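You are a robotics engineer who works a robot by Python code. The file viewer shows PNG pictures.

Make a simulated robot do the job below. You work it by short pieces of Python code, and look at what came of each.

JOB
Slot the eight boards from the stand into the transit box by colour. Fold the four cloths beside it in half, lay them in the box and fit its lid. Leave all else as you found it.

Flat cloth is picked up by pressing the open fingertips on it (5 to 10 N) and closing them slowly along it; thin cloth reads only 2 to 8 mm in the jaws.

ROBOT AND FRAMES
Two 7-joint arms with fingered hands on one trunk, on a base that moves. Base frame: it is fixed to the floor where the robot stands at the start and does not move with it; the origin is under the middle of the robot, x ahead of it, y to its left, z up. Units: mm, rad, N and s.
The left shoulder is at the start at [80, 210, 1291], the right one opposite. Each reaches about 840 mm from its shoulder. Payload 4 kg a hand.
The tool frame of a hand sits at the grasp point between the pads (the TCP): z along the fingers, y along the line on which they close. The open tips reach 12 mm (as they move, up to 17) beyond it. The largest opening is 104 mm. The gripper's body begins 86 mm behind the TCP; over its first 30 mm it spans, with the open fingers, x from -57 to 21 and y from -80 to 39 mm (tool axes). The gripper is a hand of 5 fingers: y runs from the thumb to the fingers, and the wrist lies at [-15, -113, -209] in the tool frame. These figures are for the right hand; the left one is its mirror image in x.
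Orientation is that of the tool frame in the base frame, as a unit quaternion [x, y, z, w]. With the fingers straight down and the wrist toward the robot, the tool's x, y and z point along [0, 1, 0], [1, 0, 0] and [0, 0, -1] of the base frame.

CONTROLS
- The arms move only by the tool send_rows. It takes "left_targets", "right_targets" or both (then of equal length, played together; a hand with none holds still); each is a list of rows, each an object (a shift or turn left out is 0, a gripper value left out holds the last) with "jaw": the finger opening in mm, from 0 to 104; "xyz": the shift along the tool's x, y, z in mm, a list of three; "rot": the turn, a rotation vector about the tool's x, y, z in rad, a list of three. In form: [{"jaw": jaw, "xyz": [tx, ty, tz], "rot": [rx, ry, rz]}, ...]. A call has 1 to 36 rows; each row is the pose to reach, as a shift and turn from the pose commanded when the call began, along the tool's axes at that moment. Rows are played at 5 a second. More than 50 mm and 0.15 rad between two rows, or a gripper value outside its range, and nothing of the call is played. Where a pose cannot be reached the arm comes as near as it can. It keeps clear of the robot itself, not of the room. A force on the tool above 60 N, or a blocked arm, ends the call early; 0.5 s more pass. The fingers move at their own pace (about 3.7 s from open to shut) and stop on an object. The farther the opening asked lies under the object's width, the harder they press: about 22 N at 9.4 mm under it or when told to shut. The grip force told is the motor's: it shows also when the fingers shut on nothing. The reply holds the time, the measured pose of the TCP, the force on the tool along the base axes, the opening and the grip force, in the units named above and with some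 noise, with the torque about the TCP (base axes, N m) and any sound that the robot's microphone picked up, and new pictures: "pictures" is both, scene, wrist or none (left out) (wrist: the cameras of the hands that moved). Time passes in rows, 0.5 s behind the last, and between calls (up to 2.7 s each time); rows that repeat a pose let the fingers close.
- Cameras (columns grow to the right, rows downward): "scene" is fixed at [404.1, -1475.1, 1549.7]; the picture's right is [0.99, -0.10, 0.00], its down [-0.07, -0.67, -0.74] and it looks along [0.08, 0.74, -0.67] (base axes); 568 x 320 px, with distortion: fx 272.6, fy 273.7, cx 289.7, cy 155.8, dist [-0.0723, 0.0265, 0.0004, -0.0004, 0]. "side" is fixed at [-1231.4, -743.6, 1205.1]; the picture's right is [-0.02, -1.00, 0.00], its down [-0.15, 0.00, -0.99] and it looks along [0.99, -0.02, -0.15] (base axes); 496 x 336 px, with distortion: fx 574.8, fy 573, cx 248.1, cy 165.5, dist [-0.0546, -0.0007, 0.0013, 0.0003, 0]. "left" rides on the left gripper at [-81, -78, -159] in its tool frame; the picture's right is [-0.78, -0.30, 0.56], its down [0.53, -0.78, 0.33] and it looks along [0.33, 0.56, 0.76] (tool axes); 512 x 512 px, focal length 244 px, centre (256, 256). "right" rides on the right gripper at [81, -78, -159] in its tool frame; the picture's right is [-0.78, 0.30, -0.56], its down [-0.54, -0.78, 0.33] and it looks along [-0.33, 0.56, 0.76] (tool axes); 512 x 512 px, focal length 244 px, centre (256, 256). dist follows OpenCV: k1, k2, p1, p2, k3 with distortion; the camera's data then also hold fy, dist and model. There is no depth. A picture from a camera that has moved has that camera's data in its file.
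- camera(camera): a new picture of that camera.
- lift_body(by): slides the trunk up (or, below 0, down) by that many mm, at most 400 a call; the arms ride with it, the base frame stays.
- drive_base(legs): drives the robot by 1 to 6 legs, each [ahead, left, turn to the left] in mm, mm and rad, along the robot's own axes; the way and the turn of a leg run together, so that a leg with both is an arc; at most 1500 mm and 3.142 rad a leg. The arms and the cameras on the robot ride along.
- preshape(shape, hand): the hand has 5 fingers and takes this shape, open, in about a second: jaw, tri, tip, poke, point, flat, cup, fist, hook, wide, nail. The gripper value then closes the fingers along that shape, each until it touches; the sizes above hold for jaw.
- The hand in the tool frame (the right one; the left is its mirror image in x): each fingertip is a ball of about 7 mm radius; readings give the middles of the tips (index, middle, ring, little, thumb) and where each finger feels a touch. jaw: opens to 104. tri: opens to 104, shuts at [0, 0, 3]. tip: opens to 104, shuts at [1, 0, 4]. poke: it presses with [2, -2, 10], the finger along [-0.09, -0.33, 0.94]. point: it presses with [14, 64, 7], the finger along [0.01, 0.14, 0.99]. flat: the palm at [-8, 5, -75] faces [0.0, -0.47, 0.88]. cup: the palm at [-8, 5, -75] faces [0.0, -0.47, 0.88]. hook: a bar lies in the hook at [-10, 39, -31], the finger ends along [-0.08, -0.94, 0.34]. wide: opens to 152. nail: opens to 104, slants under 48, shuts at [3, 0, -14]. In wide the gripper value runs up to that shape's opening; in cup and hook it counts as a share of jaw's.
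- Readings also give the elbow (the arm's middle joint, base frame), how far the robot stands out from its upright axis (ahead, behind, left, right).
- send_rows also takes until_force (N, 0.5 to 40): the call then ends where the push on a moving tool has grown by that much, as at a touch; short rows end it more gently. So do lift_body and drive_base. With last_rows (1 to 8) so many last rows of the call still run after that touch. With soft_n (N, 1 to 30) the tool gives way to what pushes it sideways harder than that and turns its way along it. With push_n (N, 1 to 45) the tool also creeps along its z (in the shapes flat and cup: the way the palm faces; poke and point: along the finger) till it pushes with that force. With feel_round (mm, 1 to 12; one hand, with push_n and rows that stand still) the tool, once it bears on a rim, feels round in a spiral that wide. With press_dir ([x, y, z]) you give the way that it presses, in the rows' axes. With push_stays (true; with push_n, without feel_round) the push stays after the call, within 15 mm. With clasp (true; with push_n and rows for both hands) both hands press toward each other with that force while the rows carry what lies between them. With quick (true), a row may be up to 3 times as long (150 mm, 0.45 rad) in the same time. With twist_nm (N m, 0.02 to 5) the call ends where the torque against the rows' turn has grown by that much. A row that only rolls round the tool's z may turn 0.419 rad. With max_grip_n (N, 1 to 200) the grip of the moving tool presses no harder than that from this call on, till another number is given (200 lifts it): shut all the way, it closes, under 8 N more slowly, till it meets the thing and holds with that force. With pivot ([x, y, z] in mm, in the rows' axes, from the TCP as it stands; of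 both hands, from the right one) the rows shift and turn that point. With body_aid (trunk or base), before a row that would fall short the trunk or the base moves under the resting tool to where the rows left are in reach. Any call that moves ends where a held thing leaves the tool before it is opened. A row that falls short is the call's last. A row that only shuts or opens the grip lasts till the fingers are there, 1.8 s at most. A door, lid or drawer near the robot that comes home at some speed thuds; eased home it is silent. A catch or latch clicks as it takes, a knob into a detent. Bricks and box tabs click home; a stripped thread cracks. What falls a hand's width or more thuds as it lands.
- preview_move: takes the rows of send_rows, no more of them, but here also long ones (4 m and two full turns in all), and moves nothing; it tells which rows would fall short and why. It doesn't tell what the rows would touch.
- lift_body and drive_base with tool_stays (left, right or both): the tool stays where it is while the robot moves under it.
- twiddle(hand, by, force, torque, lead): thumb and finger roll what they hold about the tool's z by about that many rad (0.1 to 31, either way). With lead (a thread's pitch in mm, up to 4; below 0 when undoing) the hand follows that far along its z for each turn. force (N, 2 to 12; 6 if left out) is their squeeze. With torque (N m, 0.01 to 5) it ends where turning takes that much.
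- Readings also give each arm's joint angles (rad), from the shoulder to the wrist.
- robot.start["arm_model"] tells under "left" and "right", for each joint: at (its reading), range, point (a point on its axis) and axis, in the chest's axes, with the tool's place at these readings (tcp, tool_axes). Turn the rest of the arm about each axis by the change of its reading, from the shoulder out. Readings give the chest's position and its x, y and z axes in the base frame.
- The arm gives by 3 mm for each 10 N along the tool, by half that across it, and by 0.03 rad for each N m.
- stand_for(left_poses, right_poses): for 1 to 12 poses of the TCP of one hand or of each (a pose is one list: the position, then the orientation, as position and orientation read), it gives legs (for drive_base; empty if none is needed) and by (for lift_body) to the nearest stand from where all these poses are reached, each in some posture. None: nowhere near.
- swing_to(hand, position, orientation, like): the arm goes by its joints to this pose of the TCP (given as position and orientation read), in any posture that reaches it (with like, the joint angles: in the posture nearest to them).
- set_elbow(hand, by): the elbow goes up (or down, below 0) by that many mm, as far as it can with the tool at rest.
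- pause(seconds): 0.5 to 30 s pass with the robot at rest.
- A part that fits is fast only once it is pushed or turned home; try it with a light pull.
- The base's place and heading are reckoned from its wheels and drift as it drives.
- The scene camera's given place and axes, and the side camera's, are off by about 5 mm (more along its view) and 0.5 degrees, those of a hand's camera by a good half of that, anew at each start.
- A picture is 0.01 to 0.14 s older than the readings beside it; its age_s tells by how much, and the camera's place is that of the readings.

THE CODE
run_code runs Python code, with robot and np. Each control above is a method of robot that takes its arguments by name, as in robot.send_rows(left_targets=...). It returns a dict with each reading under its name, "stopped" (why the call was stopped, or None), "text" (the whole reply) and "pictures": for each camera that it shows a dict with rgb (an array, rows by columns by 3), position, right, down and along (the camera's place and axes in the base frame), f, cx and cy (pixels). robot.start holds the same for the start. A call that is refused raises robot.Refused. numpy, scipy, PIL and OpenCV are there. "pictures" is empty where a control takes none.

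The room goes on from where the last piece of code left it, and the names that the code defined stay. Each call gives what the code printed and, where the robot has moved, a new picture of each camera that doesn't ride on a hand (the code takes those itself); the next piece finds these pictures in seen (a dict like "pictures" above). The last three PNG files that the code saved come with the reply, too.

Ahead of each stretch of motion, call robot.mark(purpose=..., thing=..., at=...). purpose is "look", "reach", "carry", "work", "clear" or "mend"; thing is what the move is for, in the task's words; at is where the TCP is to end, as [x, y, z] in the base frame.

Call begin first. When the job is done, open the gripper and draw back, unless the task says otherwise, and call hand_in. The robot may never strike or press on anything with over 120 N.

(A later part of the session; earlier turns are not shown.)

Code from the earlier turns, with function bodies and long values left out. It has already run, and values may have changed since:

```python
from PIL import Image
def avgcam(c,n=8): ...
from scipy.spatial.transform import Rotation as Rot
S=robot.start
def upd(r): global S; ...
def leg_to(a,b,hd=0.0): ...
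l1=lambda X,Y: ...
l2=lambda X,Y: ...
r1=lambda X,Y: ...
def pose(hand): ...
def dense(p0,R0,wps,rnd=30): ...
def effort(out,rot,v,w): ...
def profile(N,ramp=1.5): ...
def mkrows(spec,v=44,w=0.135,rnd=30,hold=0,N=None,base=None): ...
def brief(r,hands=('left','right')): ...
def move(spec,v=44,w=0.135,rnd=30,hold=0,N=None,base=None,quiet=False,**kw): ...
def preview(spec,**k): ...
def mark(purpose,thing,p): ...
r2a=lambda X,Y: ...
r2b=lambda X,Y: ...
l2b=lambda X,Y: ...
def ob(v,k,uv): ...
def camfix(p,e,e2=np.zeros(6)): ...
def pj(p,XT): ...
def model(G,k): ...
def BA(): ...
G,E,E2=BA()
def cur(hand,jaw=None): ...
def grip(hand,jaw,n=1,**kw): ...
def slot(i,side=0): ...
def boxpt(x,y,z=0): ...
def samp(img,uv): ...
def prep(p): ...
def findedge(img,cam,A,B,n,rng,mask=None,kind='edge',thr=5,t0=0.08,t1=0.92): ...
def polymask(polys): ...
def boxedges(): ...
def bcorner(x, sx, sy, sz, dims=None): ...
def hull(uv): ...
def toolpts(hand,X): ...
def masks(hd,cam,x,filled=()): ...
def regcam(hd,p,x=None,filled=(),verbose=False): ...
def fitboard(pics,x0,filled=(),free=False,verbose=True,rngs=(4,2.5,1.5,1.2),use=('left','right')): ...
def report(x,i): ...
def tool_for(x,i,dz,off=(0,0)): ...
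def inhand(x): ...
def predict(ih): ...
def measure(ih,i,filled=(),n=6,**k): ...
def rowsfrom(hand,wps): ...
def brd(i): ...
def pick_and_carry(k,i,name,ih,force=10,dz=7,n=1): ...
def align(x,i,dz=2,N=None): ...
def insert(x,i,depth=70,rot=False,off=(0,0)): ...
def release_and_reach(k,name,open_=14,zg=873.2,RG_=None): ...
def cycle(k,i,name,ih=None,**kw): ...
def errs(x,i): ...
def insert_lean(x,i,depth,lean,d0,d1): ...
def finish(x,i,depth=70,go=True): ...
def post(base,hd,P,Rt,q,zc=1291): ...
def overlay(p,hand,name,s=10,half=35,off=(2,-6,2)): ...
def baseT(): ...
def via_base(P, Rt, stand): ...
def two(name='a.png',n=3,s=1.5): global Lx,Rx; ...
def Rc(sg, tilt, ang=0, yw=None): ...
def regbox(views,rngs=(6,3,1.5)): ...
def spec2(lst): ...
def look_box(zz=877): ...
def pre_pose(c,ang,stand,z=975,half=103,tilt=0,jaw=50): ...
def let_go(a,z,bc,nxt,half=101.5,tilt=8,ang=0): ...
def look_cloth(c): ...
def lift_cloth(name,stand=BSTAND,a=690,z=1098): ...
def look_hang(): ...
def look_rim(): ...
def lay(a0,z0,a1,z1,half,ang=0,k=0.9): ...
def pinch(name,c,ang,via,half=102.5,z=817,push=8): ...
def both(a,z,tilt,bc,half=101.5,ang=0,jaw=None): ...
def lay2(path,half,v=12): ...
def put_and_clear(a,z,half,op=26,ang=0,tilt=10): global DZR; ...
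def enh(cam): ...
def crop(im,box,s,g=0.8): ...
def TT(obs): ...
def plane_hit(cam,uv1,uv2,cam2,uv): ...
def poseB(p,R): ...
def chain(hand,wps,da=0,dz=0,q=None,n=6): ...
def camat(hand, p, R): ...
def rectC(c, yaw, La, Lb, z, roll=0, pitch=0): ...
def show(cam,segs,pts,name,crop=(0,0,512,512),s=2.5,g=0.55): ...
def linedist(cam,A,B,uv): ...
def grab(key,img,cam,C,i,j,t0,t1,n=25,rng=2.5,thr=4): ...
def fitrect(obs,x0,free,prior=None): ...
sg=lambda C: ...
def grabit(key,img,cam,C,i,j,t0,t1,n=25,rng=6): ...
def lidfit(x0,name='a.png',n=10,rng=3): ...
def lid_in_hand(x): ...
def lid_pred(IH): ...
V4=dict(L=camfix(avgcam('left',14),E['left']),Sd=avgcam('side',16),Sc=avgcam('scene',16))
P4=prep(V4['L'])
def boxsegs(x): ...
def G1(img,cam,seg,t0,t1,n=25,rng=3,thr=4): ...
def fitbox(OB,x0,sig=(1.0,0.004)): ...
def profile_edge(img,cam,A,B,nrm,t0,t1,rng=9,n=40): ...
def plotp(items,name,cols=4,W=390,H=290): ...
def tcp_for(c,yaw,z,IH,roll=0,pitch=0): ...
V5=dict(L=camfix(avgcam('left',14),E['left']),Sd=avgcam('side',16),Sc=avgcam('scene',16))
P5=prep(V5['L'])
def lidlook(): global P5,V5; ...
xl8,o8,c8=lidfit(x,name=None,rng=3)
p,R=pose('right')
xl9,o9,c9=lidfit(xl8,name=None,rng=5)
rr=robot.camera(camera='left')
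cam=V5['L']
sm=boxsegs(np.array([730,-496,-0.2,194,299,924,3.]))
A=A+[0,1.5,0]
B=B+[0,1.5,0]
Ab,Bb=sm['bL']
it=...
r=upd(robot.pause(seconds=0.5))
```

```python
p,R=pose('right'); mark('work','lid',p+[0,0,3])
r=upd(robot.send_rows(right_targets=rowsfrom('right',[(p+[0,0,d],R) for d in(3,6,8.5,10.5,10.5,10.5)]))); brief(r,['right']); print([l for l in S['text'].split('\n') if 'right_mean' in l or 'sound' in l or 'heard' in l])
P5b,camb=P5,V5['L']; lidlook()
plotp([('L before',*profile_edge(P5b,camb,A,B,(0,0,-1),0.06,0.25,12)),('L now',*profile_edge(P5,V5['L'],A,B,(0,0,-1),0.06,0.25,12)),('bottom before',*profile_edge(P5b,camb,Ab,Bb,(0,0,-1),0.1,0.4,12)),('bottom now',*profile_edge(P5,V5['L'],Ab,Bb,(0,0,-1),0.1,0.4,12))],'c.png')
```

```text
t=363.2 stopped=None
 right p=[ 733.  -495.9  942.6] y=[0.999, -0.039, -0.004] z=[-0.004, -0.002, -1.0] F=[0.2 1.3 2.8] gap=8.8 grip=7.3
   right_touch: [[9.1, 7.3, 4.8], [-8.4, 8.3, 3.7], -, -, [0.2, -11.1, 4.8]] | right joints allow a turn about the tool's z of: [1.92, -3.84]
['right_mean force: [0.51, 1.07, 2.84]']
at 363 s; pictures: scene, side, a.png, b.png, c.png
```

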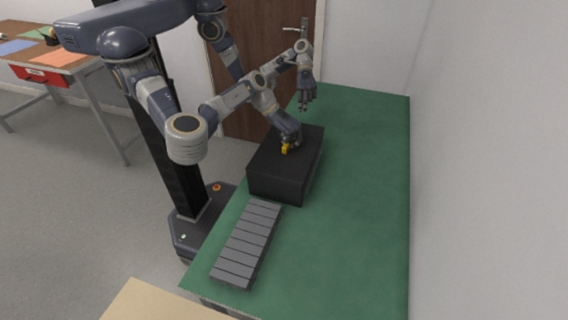

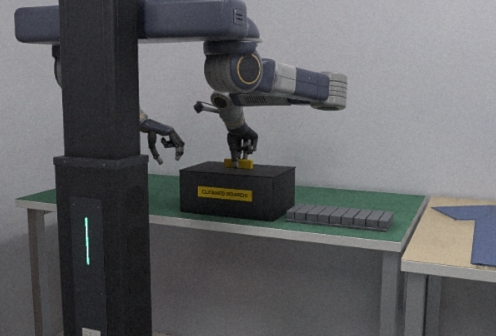

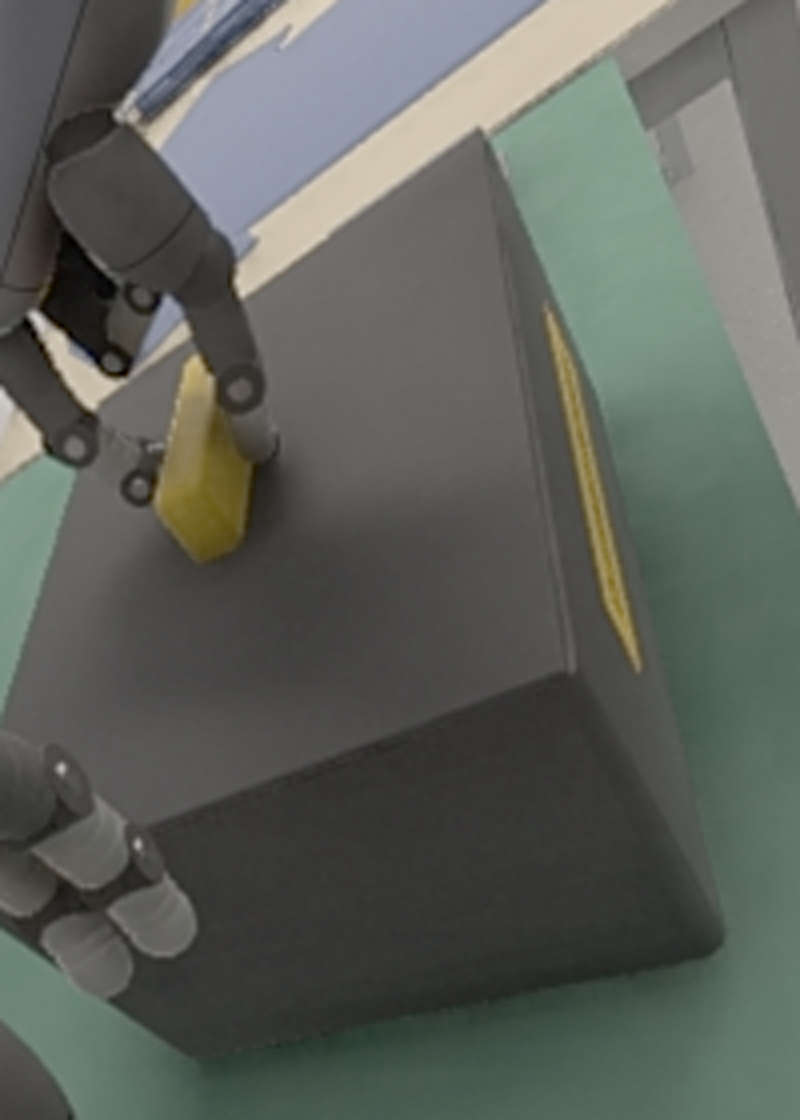

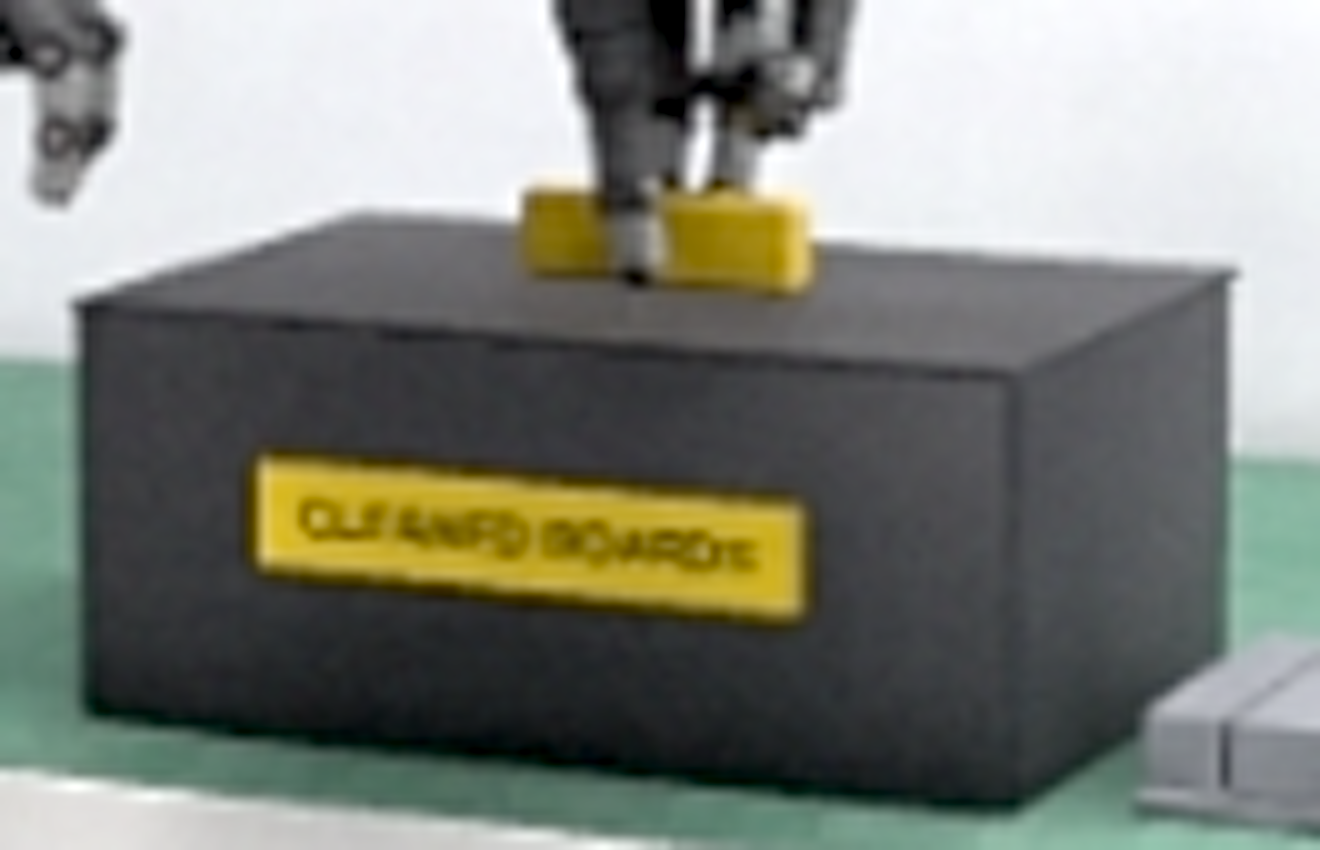

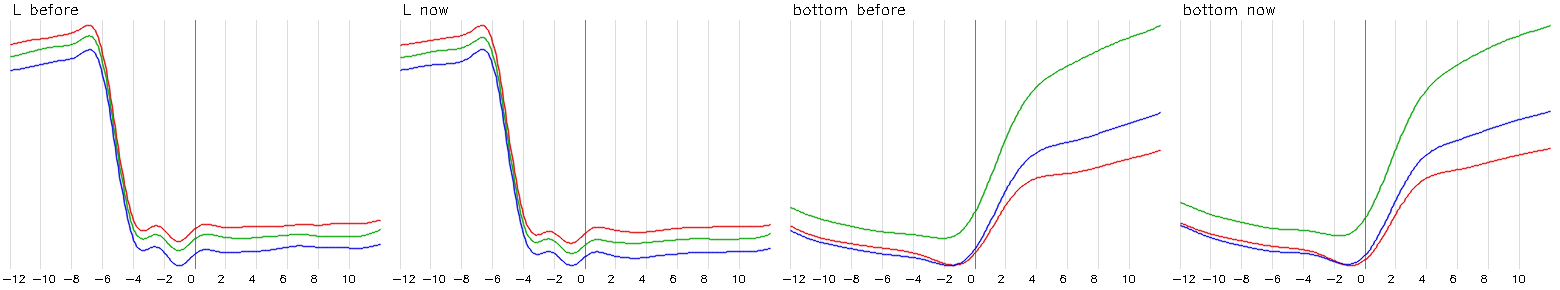

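```python
p,R=pose('right')
r=upd(robot.send_rows(right_targets=rowsfrom('right',[(p+[0,0,d],R) for d in(3,6,6,6)]))); brief(r,['right']); print([l for l in S['text'].split('\n') if 'right_mean' in l or 'sound' in l or 'heard' in l])
P5b,camb=P5,V5['L']; lidlook()
plotp([('L before',*profile_edge(P5b,camb,A,B,(0,0,-1),0.06,0.25,12)),('L now',*profile_edge(P5,V5['L'],A,B,(0,0,-1),0.06,0.25,12)),('bottom before',*profile_edge(P5b,camb,Ab,Bb,(0,0,-1),0.1,0.4,12)),('bottom now',*profile_edge(P5,V5['L'],Ab,Bb,(0,0,-1),0.1,0.4,12))],'c.png')
xl10,o10,c10=lidfit(xl9,name=None,rng=5); fitrect(o10,xl10,[0,1,2,5,6,7]);
```

```text
t=364.1 stopped=None
 right p=[ 731.9 -495.7  946.6] y=[0.999, -0.039, -0.006] z=[-0.006, -0.006, -1.0] F=[-0.5 -0.  -4.3] gap=8.3 grip=7.1
   right_touch: [[8.5, 7.0, 4.9], [-8.6, 7.9, 3.5], -, -, [0.2, -11.1, 4.0]] | right joints allow a turn about the tool's z of: [1.92, -3.84]
['right_mean force: [-0.51, 0.2, -4.33]']
[ 728.97 -494.58    0.47  194.1   298.3   928.06   -0.06    0.18] [(28, 0.12, 0.12), (20, 3.44, 0.24), (25, -4.1, 0.48), (30, -0.09, 0.09)]
[ 729.49 -496.55    0.41  194.1   298.3   931.85    0.54    0.13] [(28, 0.01, 0.1), (20, -0.01, 0.2), (25, -0.01, 0.08), (30, 0.0, 0.06)]
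at 364 s; pictures: scene, side, a.png, b.png, c.png
```

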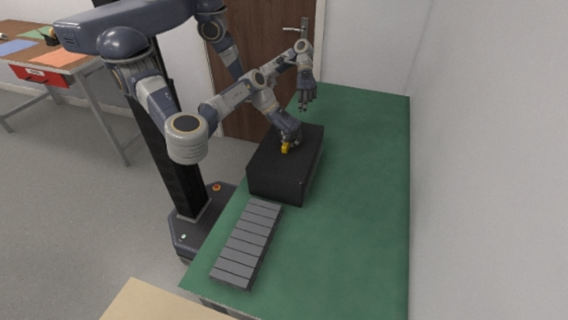

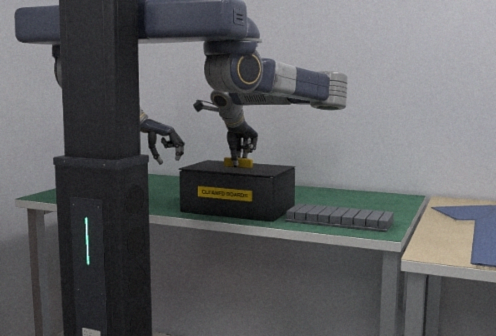

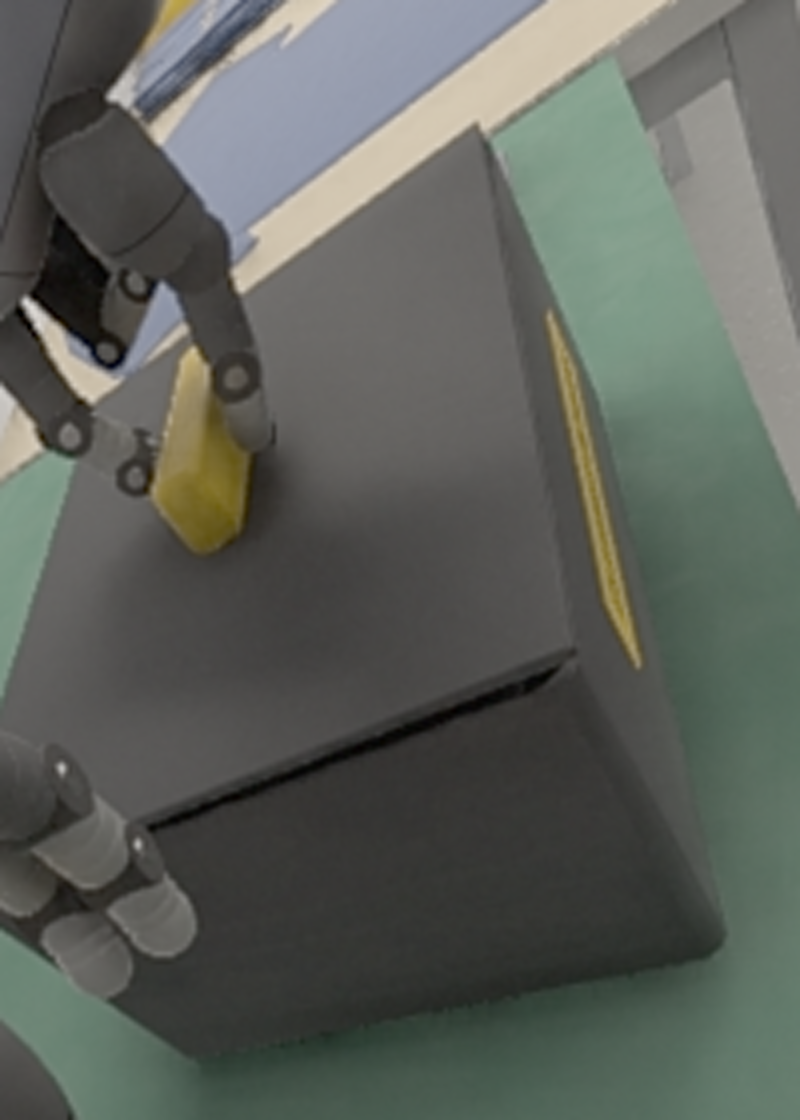

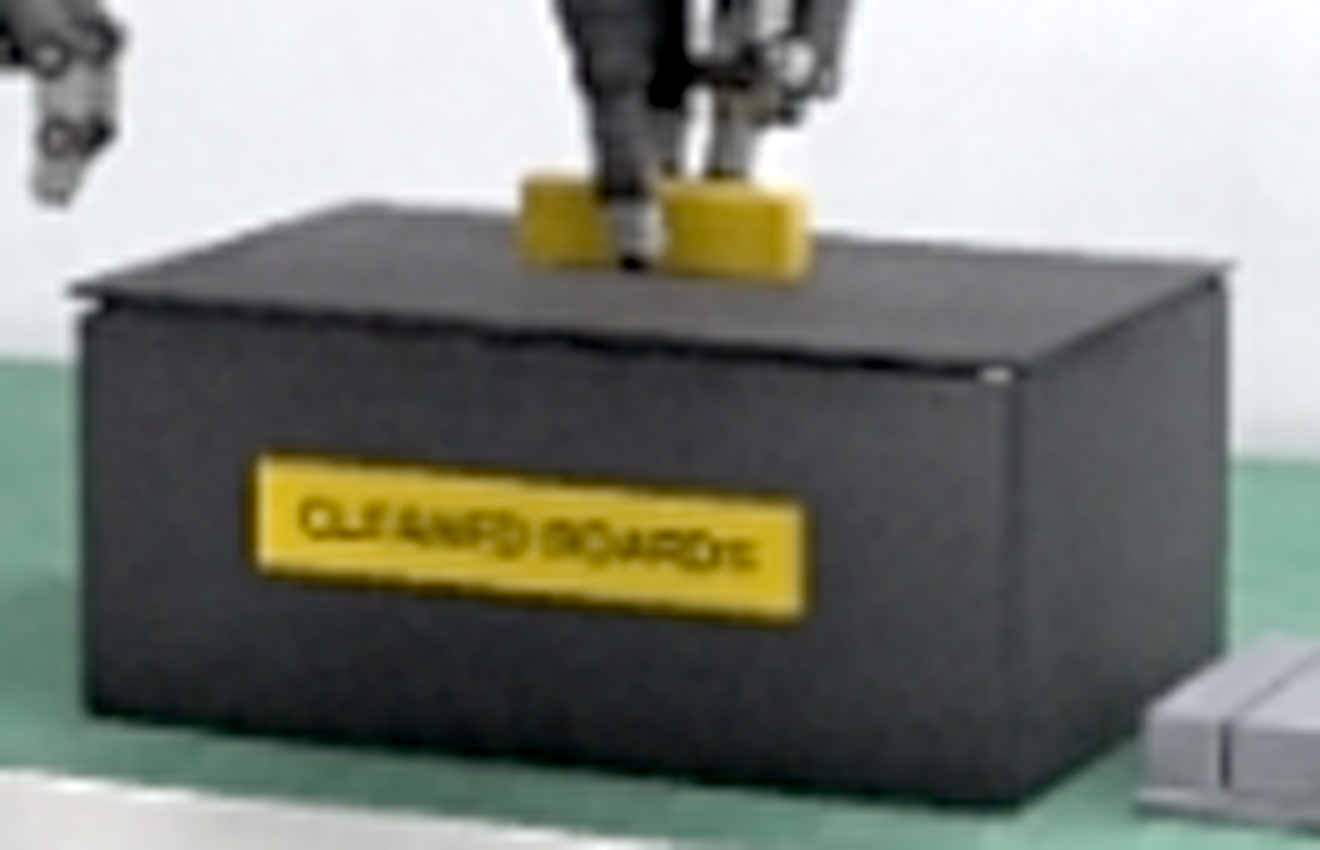

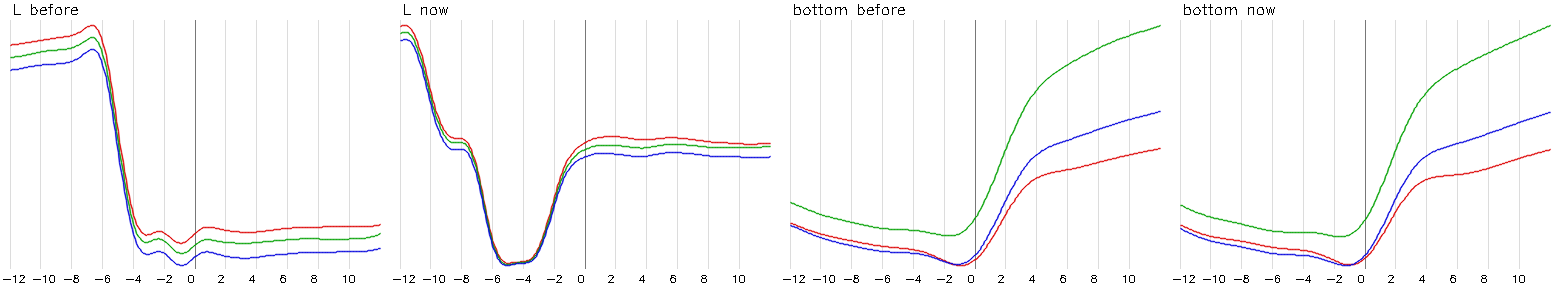

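```python
it=[]
for nm,P_,c_ in(('open',P4,V4['L']),('seat',P5b,camb),('now',P5,V5['L'])):
    for t0,t1 in((0.04,0.15),(0.3,0.45),(0.6,0.75),(0.85,0.96)):
        it.append((f'{nm} N {t0}',*profile_edge(P_,c_,*sm['oN'],(-1,0,0),t0,t1,6)))
plotp(it,'a.png')
it=[]
for nm,P_,c_ in(('open',P4,V4['L']),('seat',P5b,camb)):
    it.append((f'{nm} F',*profile_edge(P_,c_,*sm['oF'],(1,0,0),0.5,0.8,14)))
    it.append((f'{nm} R',*profile_edge(P_,c_,*sm['oR'],(0,-1,0),0.3,0.5,24)))
def prof_cam(cam,A,B,nr,t0,t1,rng):
    P=prep(cam); s=np.arange(-rng,rng+.01,0.1); return s,np.mean([samp(P,pj(cam,A+(B-A)*t+s[:,None]*np.array(nr))) for t in np.linspace(t0,t1,40)],0)
Cs=rectC((730,-496),-0.2,194,299,928)
for nm,i,j,nr,t0,t1 in(('N',0,1,(-1,0,0),0.25,0.75),('F',3,2,(1,0,0),0.03,0.4),('L',0,3,(0,1,0),0.5,0.95),('R',1,2,(0,-1,0),0.05,0.25)):
    it.append(('rightcam seat '+nm,*prof_cam(c9,Cs[i],Cs[j],nr,t0,t1,6)))
plotp(it,'b.png')
```

```text
at 364 s; pictures: a.png, b.png
```

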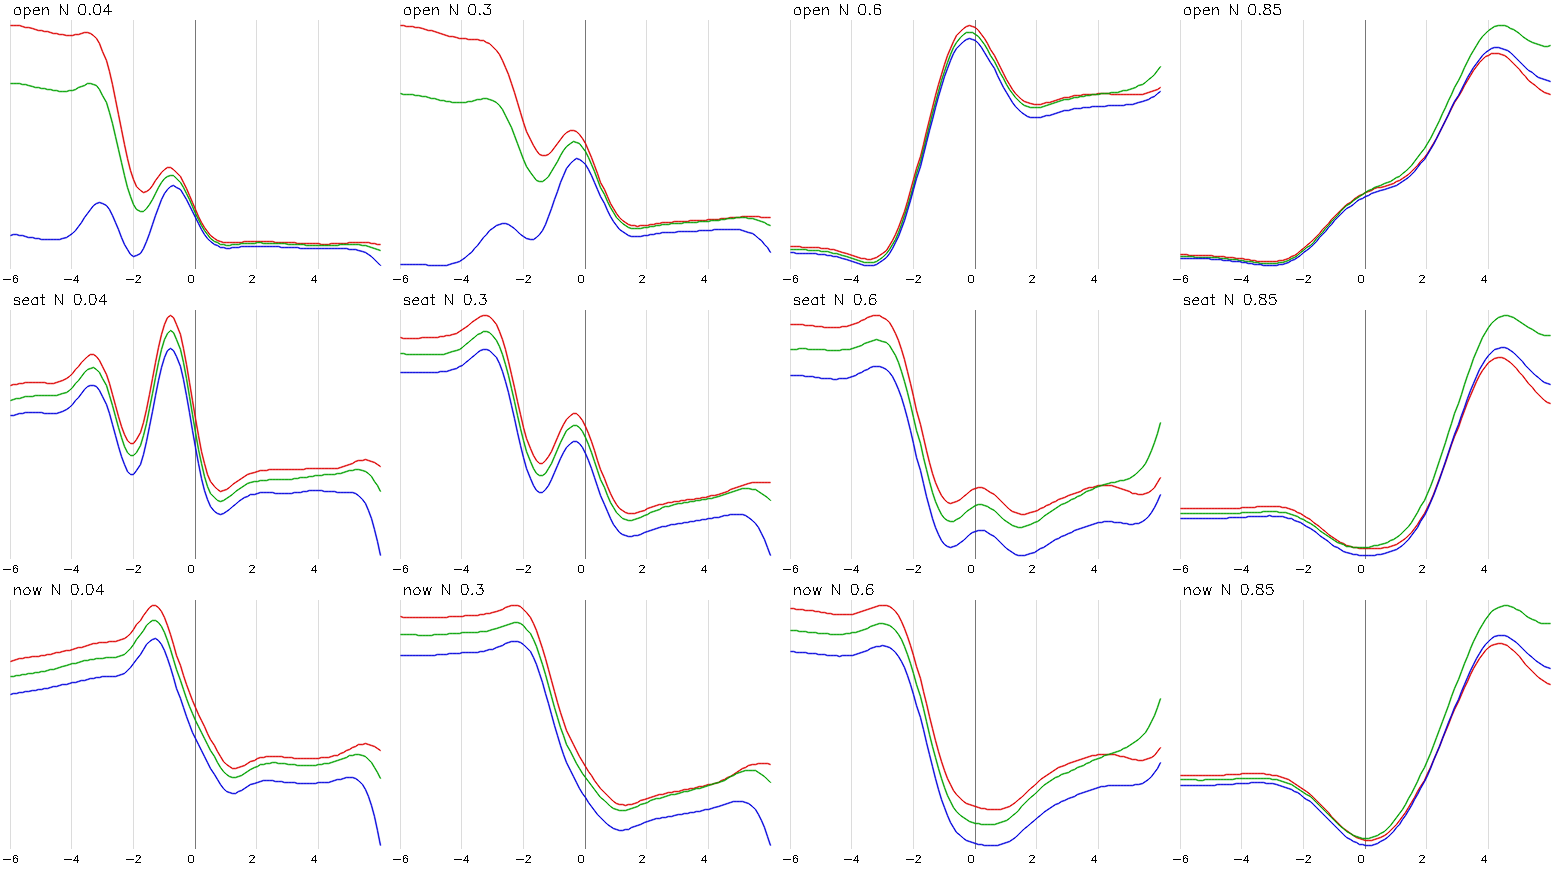

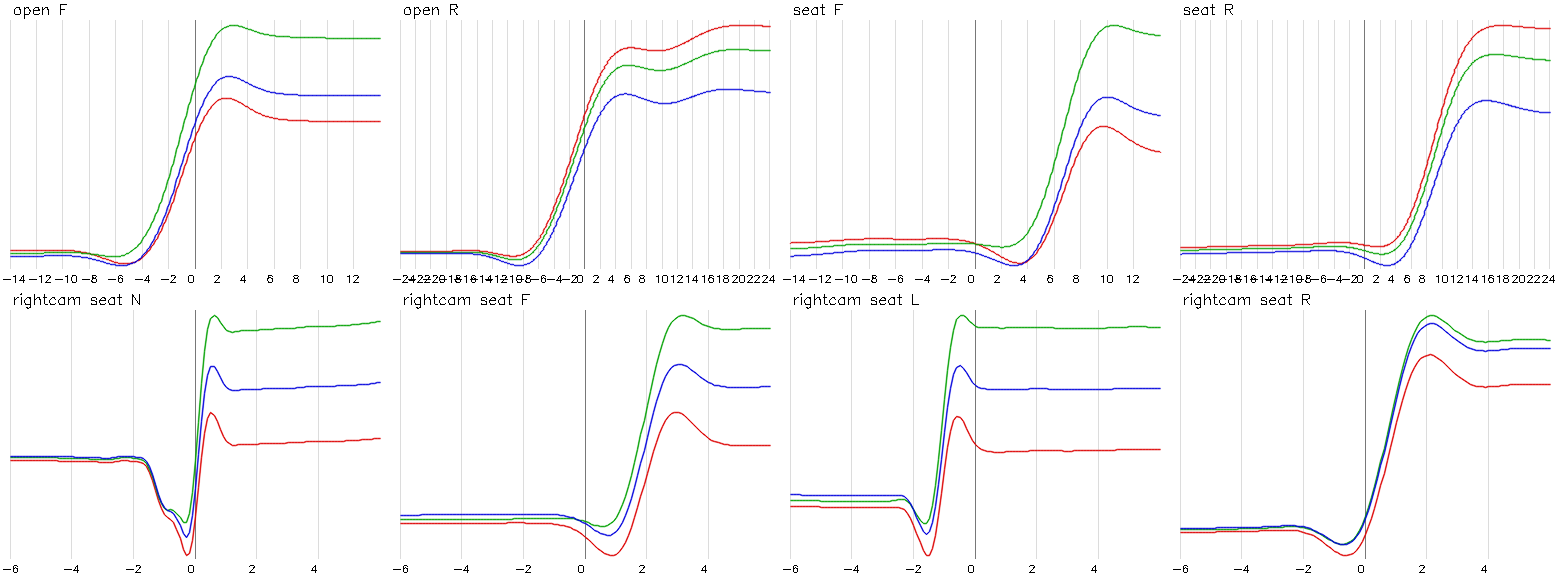

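```python
p,R=pose('right'); Rn=Rot.from_euler('z',-0.65,degrees=True).as_matrix()@Rot.from_euler('x',-0.4,degrees=True).as_matrix()@R
pn=p+[-0.3,0.5,13]
mark('mend','lid',pn)
r=upd(robot.send_rows(right_targets=rowsfrom('right',[(p+[0,0,5],R),((p+pn)/2+[0,0,4],Rn),(pn,Rn)]))); brief(r,['right'])
xl11,o11,c11=lidfit([729.5,-496,-0.2,194.5,299,945,0,0],name=None,rng=4); xl11b,_=fitrect(o11,xl11,[0,1,2,5,6,7])
lidlook()
Cs=rectC(xl11b[:2],*xl11b[2:])
it=[]
for nm,i,j,nr,t0,t1 in(('N',0,1,(-1,0,0),0.25,0.75),('F',3,2,(1,0,0),0.03,0.4),('L',0,3,(0,1,0),0.5,0.95),('R',1,2,(0,-1,0),0.05,0.25)):
    it.append(('rightcam '+nm,*prof_cam(c11,Cs[i],Cs[j],nr,t0,t1,6)))
for t0,t1 in((0.04,0.15),(0.3,0.45),(0.6,0.75),(0.88,0.98)):
    it.append((f'leftcam N {t0}',*profile_edge(P5,V5['L'],Cs[0],Cs[1],(-1,0,0),t0,t1,6)))
it+=[('leftcam L',*profile_edge(P5,V5['L'],Cs[0],Cs[3],(0,1,0),0.05,0.6,10)),('leftcam F',*profile_edge(P5,V5['L'],Cs[3],Cs[2],(1,0,0),0.45,0.75,10)),('leftcam R',*profile_edge(P5,V5['L'],Cs[1],Cs[2],(0,-1,0),0.05,0.45,14))]
plotp(it,'c.png')
```

```text
t=365.2 stopped=None
 right p=[ 732.3 -495.7  959.7] y=[0.999, -0.046, -0.004] z=[-0.005, -0.014, -1.0] F=[ 0.4 -0.1 -3.2] gap=8.3 grip=7.0
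   right_touch: [[8.9, 6.8, 4.7], [-7.8, 8.2, 4.5], -, -, [-0.3, -10.4, 4.4]] | right joints allow a turn about the tool's z of: [1.92, -3.84]
[ 730.23 -497.18    0.33  194.5   299.    945.      0.      0.  ] [(30, -0.09, 0.11), (20, -0.42, 0.18), (25, 0.42, 0.13), (30, 0.07, 0.03)]
[ 730.19 -496.98    0.33  194.5   299.    944.55   -0.08   -0.04] [(30, -0.0, 0.11), (20, -0.01, 0.18), (25, -0.01, 0.07), (30, 0.01, 0.05)]
at 365 s; pictures: scene, side, a.png, b.png, c.png
```

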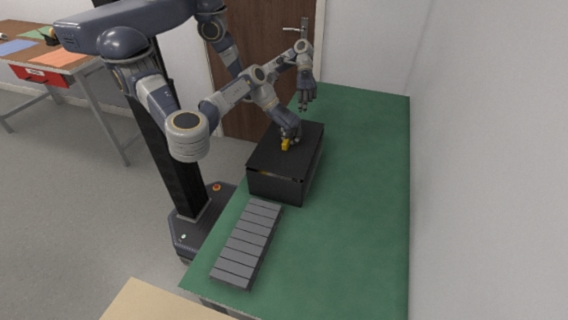

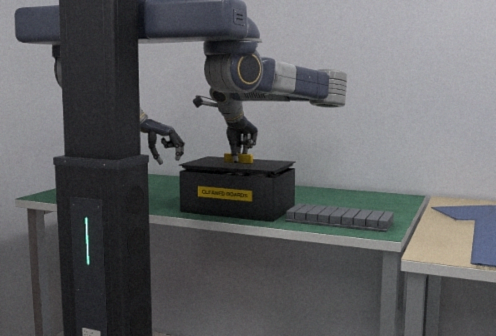

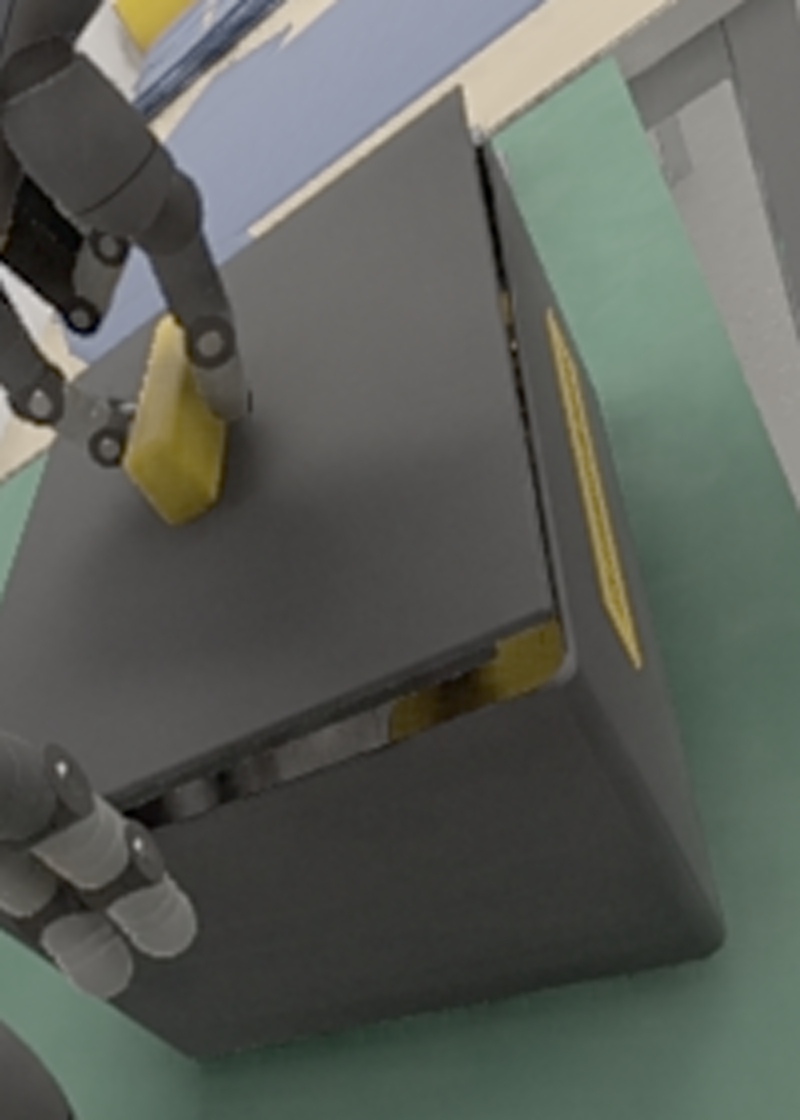

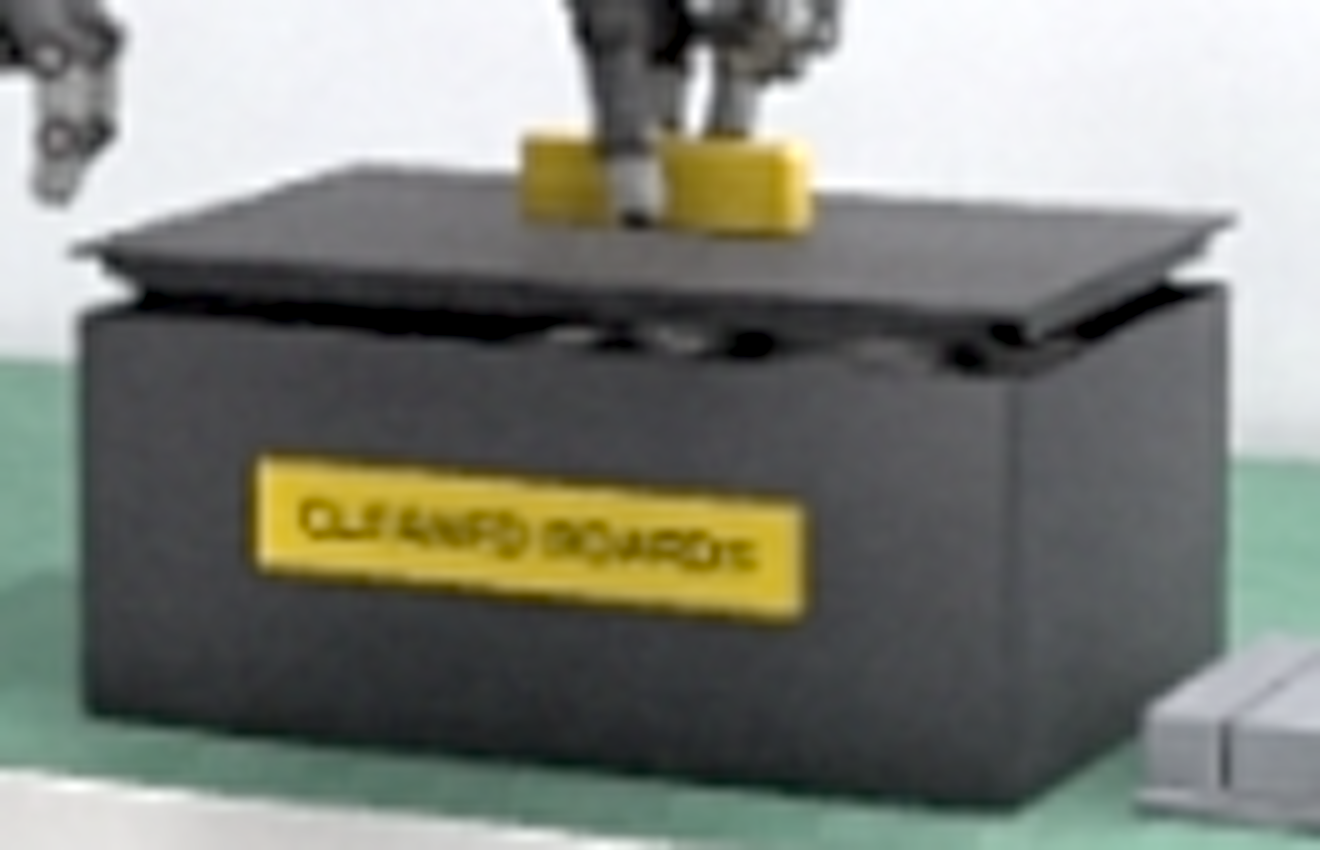

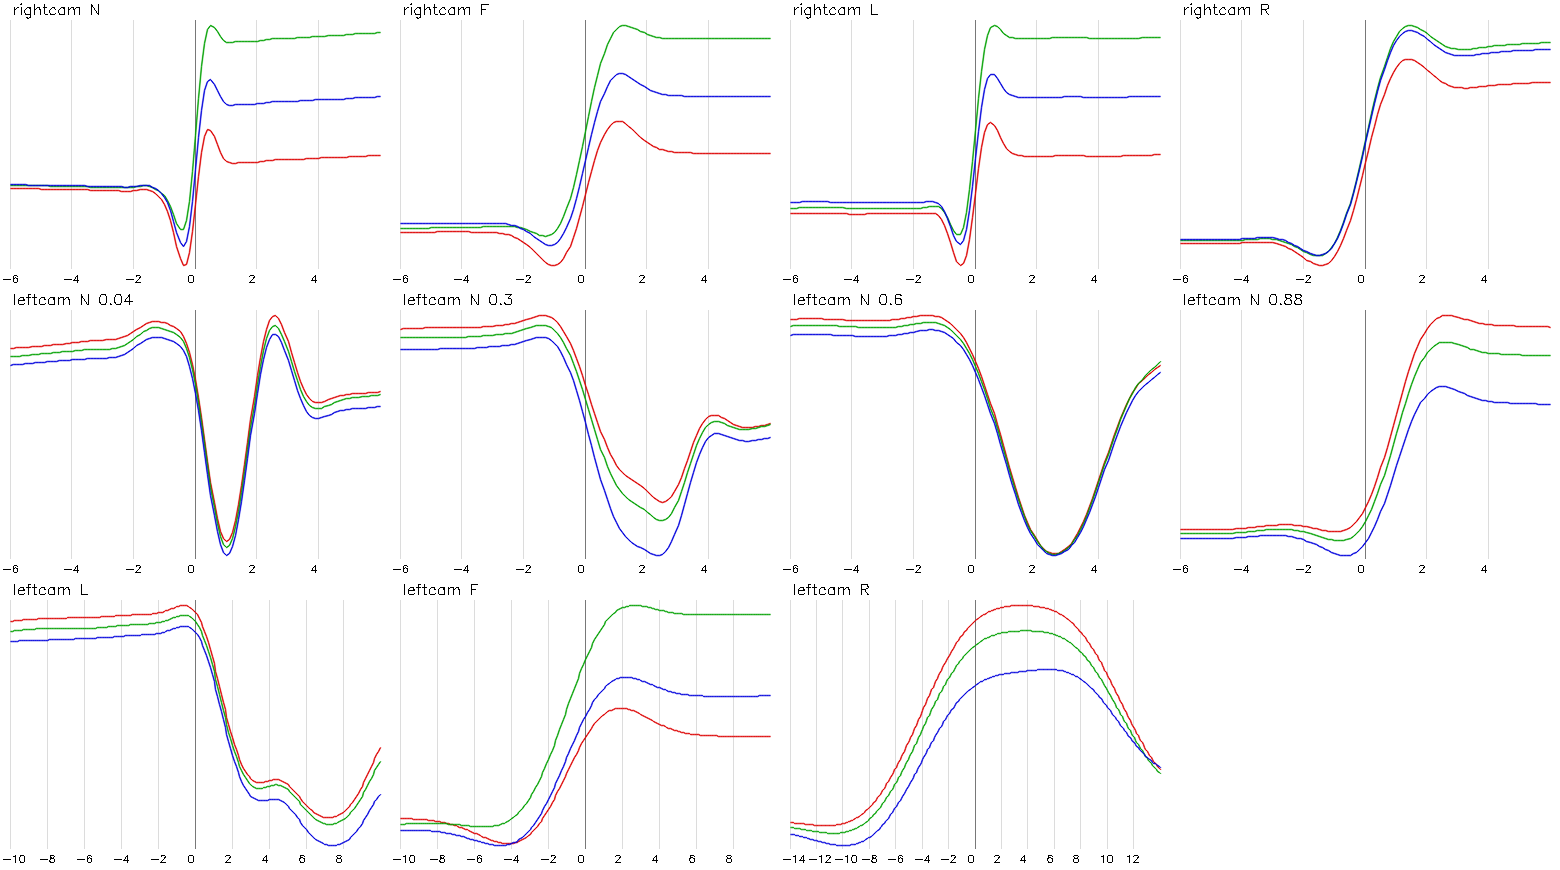

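```python
p,R=pose('right'); Rn=Rot.from_euler('z',-0.62,degrees=True).as_matrix()@R; pn=p+[-0.7,1.0,0]
mark('carry','lid',pn-[0,0,16.5])
wps=[(pn-[0,0,d],Rn) for d in(3,7,11,14,16.5,19,21)]
r=upd(robot.send_rows(right_targets=rowsfrom('right',wps),until_force=7)); brief(r,['right'])
def seatcheck():
    global c12
    c12=camfix(avgcam('right',10),E['right']); lidlook(); it=[]
    for nm,i,j,nr,t0,t1 in(('N',0,1,(-1,0,0),0.25,0.75),('F',3,2,(1,0,0),0.03,0.4),('L',0,3,(0,1,0),0.5,0.95),('R',1,2,(0,-1,0),0.05,0.25)):
        it.append(('rightcam '+nm,*prof_cam(c12,Cs0[i],Cs0[j],nr,t0,t1,6)))
    for t0,t1 in((0.04,0.15),(0.3,0.45),(0.6,0.75),(0.85,0.96)):
        it.append((f'leftcam N {t0}',*profile_edge(P5,V5['L'],*sm['oN'],(-1,0,0),t0,t1,6)))
    it+=[('left wall',*profile_edge(P5,V5['L'],A,B,(0,0,-1),0.06,0.25,12)),('F',*profile_edge(P5,V5['L'],*sm['oF'],(1,0,0),0.5,0.8,14)),('R',*profile_edge(P5,V5['L'],*sm['oR'],(0,-1,0),0.3,0.5,18))]
    plotp(it,'c.png')
Cs0=rectC((730,-496),-0.2,194,299,928)
seatcheck()
```

```text
t=366.9 stopped=stopped in row 6 (right hand): the force on the tool changed by as much as was asked; the commanded pose now lies on the row's line, as far along as the tool got
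 right p=[ 732.1 -494.6  947. ] y=[0.998, -0.062, -0.006] z=[-0.006, -0.013, -1.0] F=[ 0.9  0.5 -1.9] gap=8.7 grip=7.1
   right_touch: [[9.2, 7.4, 5.5], [-9.7, 8.4, 5.1], -, -, [-0.1, -10.0, 3.5]] | right joints allow a turn about the tool's z of: [1.92, -3.84] | stopped in row 6 (right hand): the force on the tool changed by as much as was asked; the commanded pose now lies on the row's line, as far along as the tool got
at 367 s; pictures: scene, side, a.png, b.png, c.png
```

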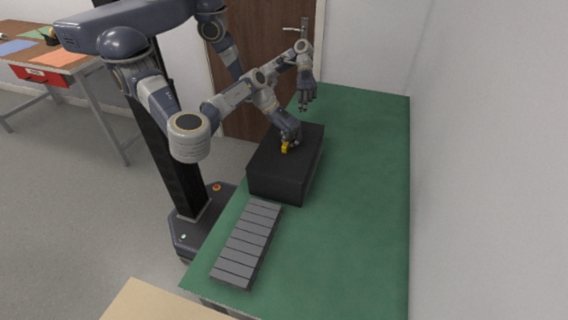

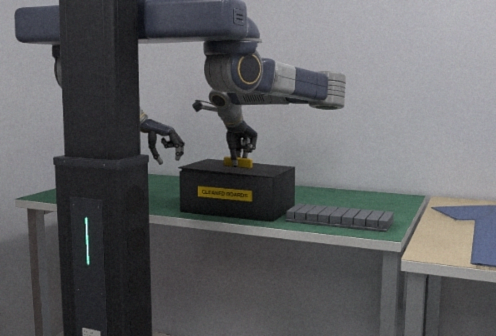

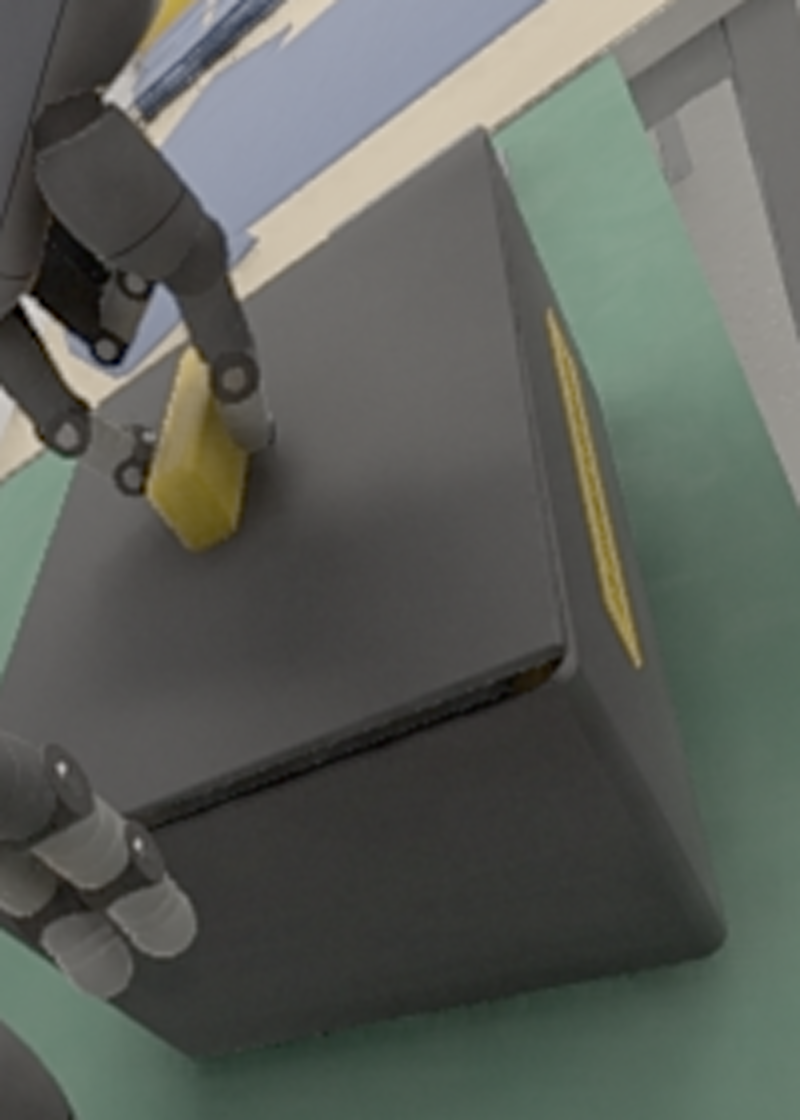

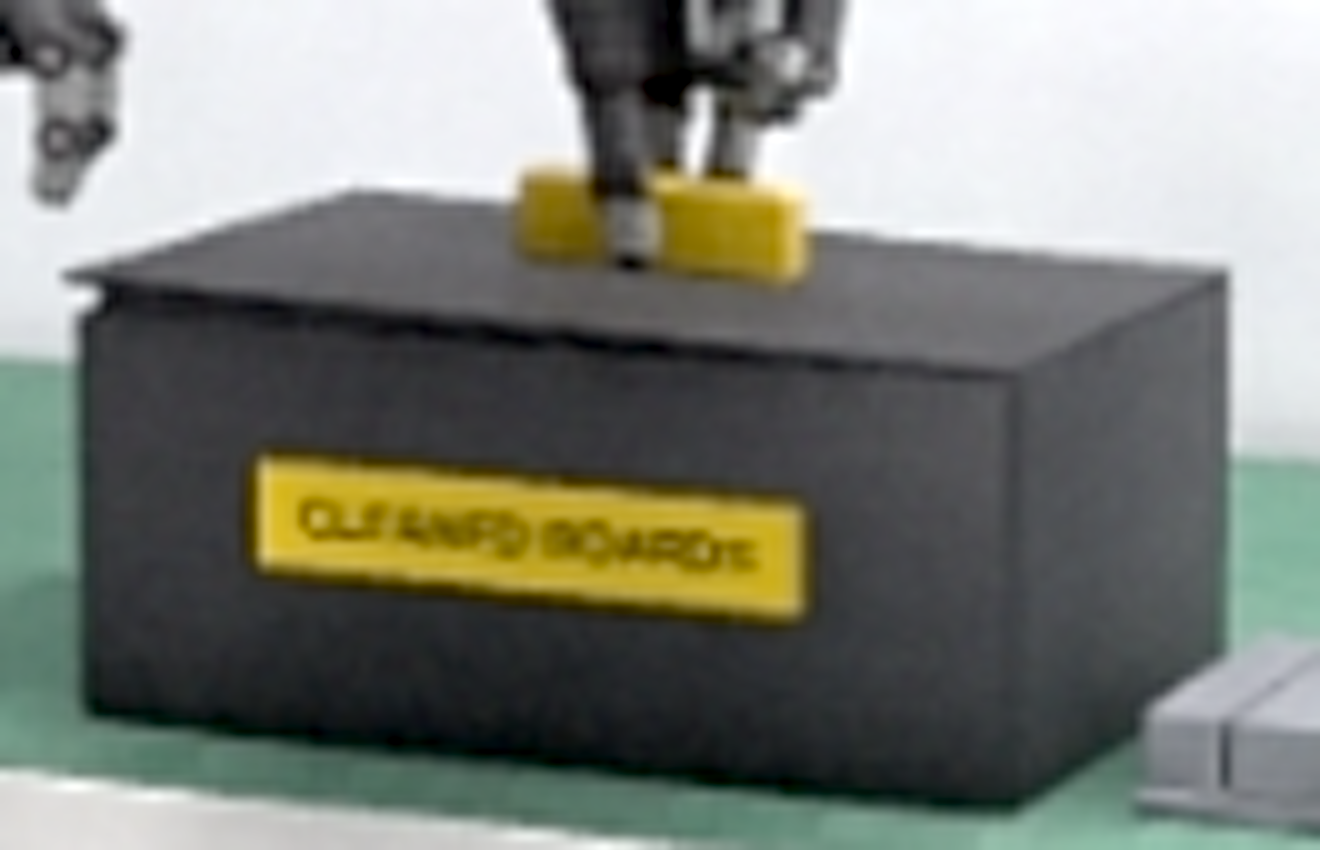

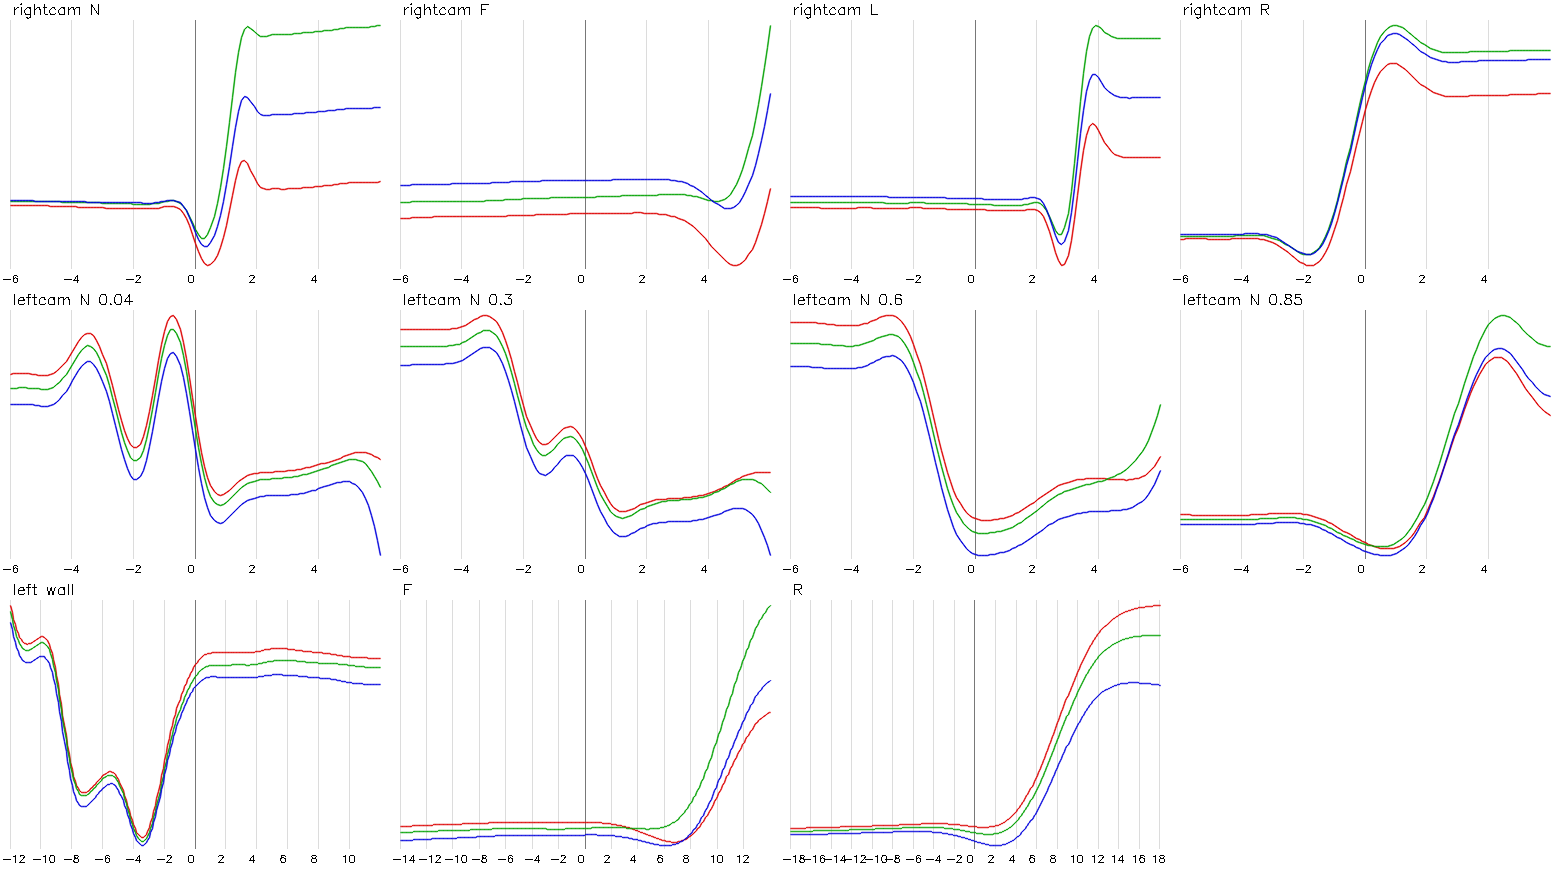

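```python
p,R=pose('right'); Rn=Rot.from_euler('z',0.35,degrees=True).as_matrix()@Rot.from_euler('x',0.5,degrees=True).as_matrix()@R; pn=p+[0.3,-1.9,0]
mark('mend','lid',pn-[0,0,4])
wps=[(pn+[0,0,0.5],Rn)]+[(pn-[0,0,d],Rn) for d in(1,3,5,7,9)]
r=upd(robot.send_rows(right_targets=rowsfrom('right',wps),until_force=8)); brief(r,['right'])
seatcheck()
```

```text
t=368.8 stopped=stopped in row 6 (right hand): the force on the tool changed by as much as was asked; the commanded pose now lies on the row's line, as far along as the tool got
 right p=[ 731.9 -496.7  942.8] y=[0.998, -0.056, -0.004] z=[-0.005, -0.007, -1.0] F=[-0.5 -0.7 -1.2] gap=8.8 grip=7.1
   right_touch: [[9.3, 6.8, 4.3], [-9.3, 8.2, 4.0], -, -, [0.4, -10.7, 4.1]] | right joints allow a turn about the tool's z of: [1.92, -3.84] | stopped in row 6 (right hand): the force on the tool changed by as much as was asked; the commanded pose now lies on the row's line, as far along as the tool got
at 369 s; pictures: scene, side, a.png, b.png, c.png
```

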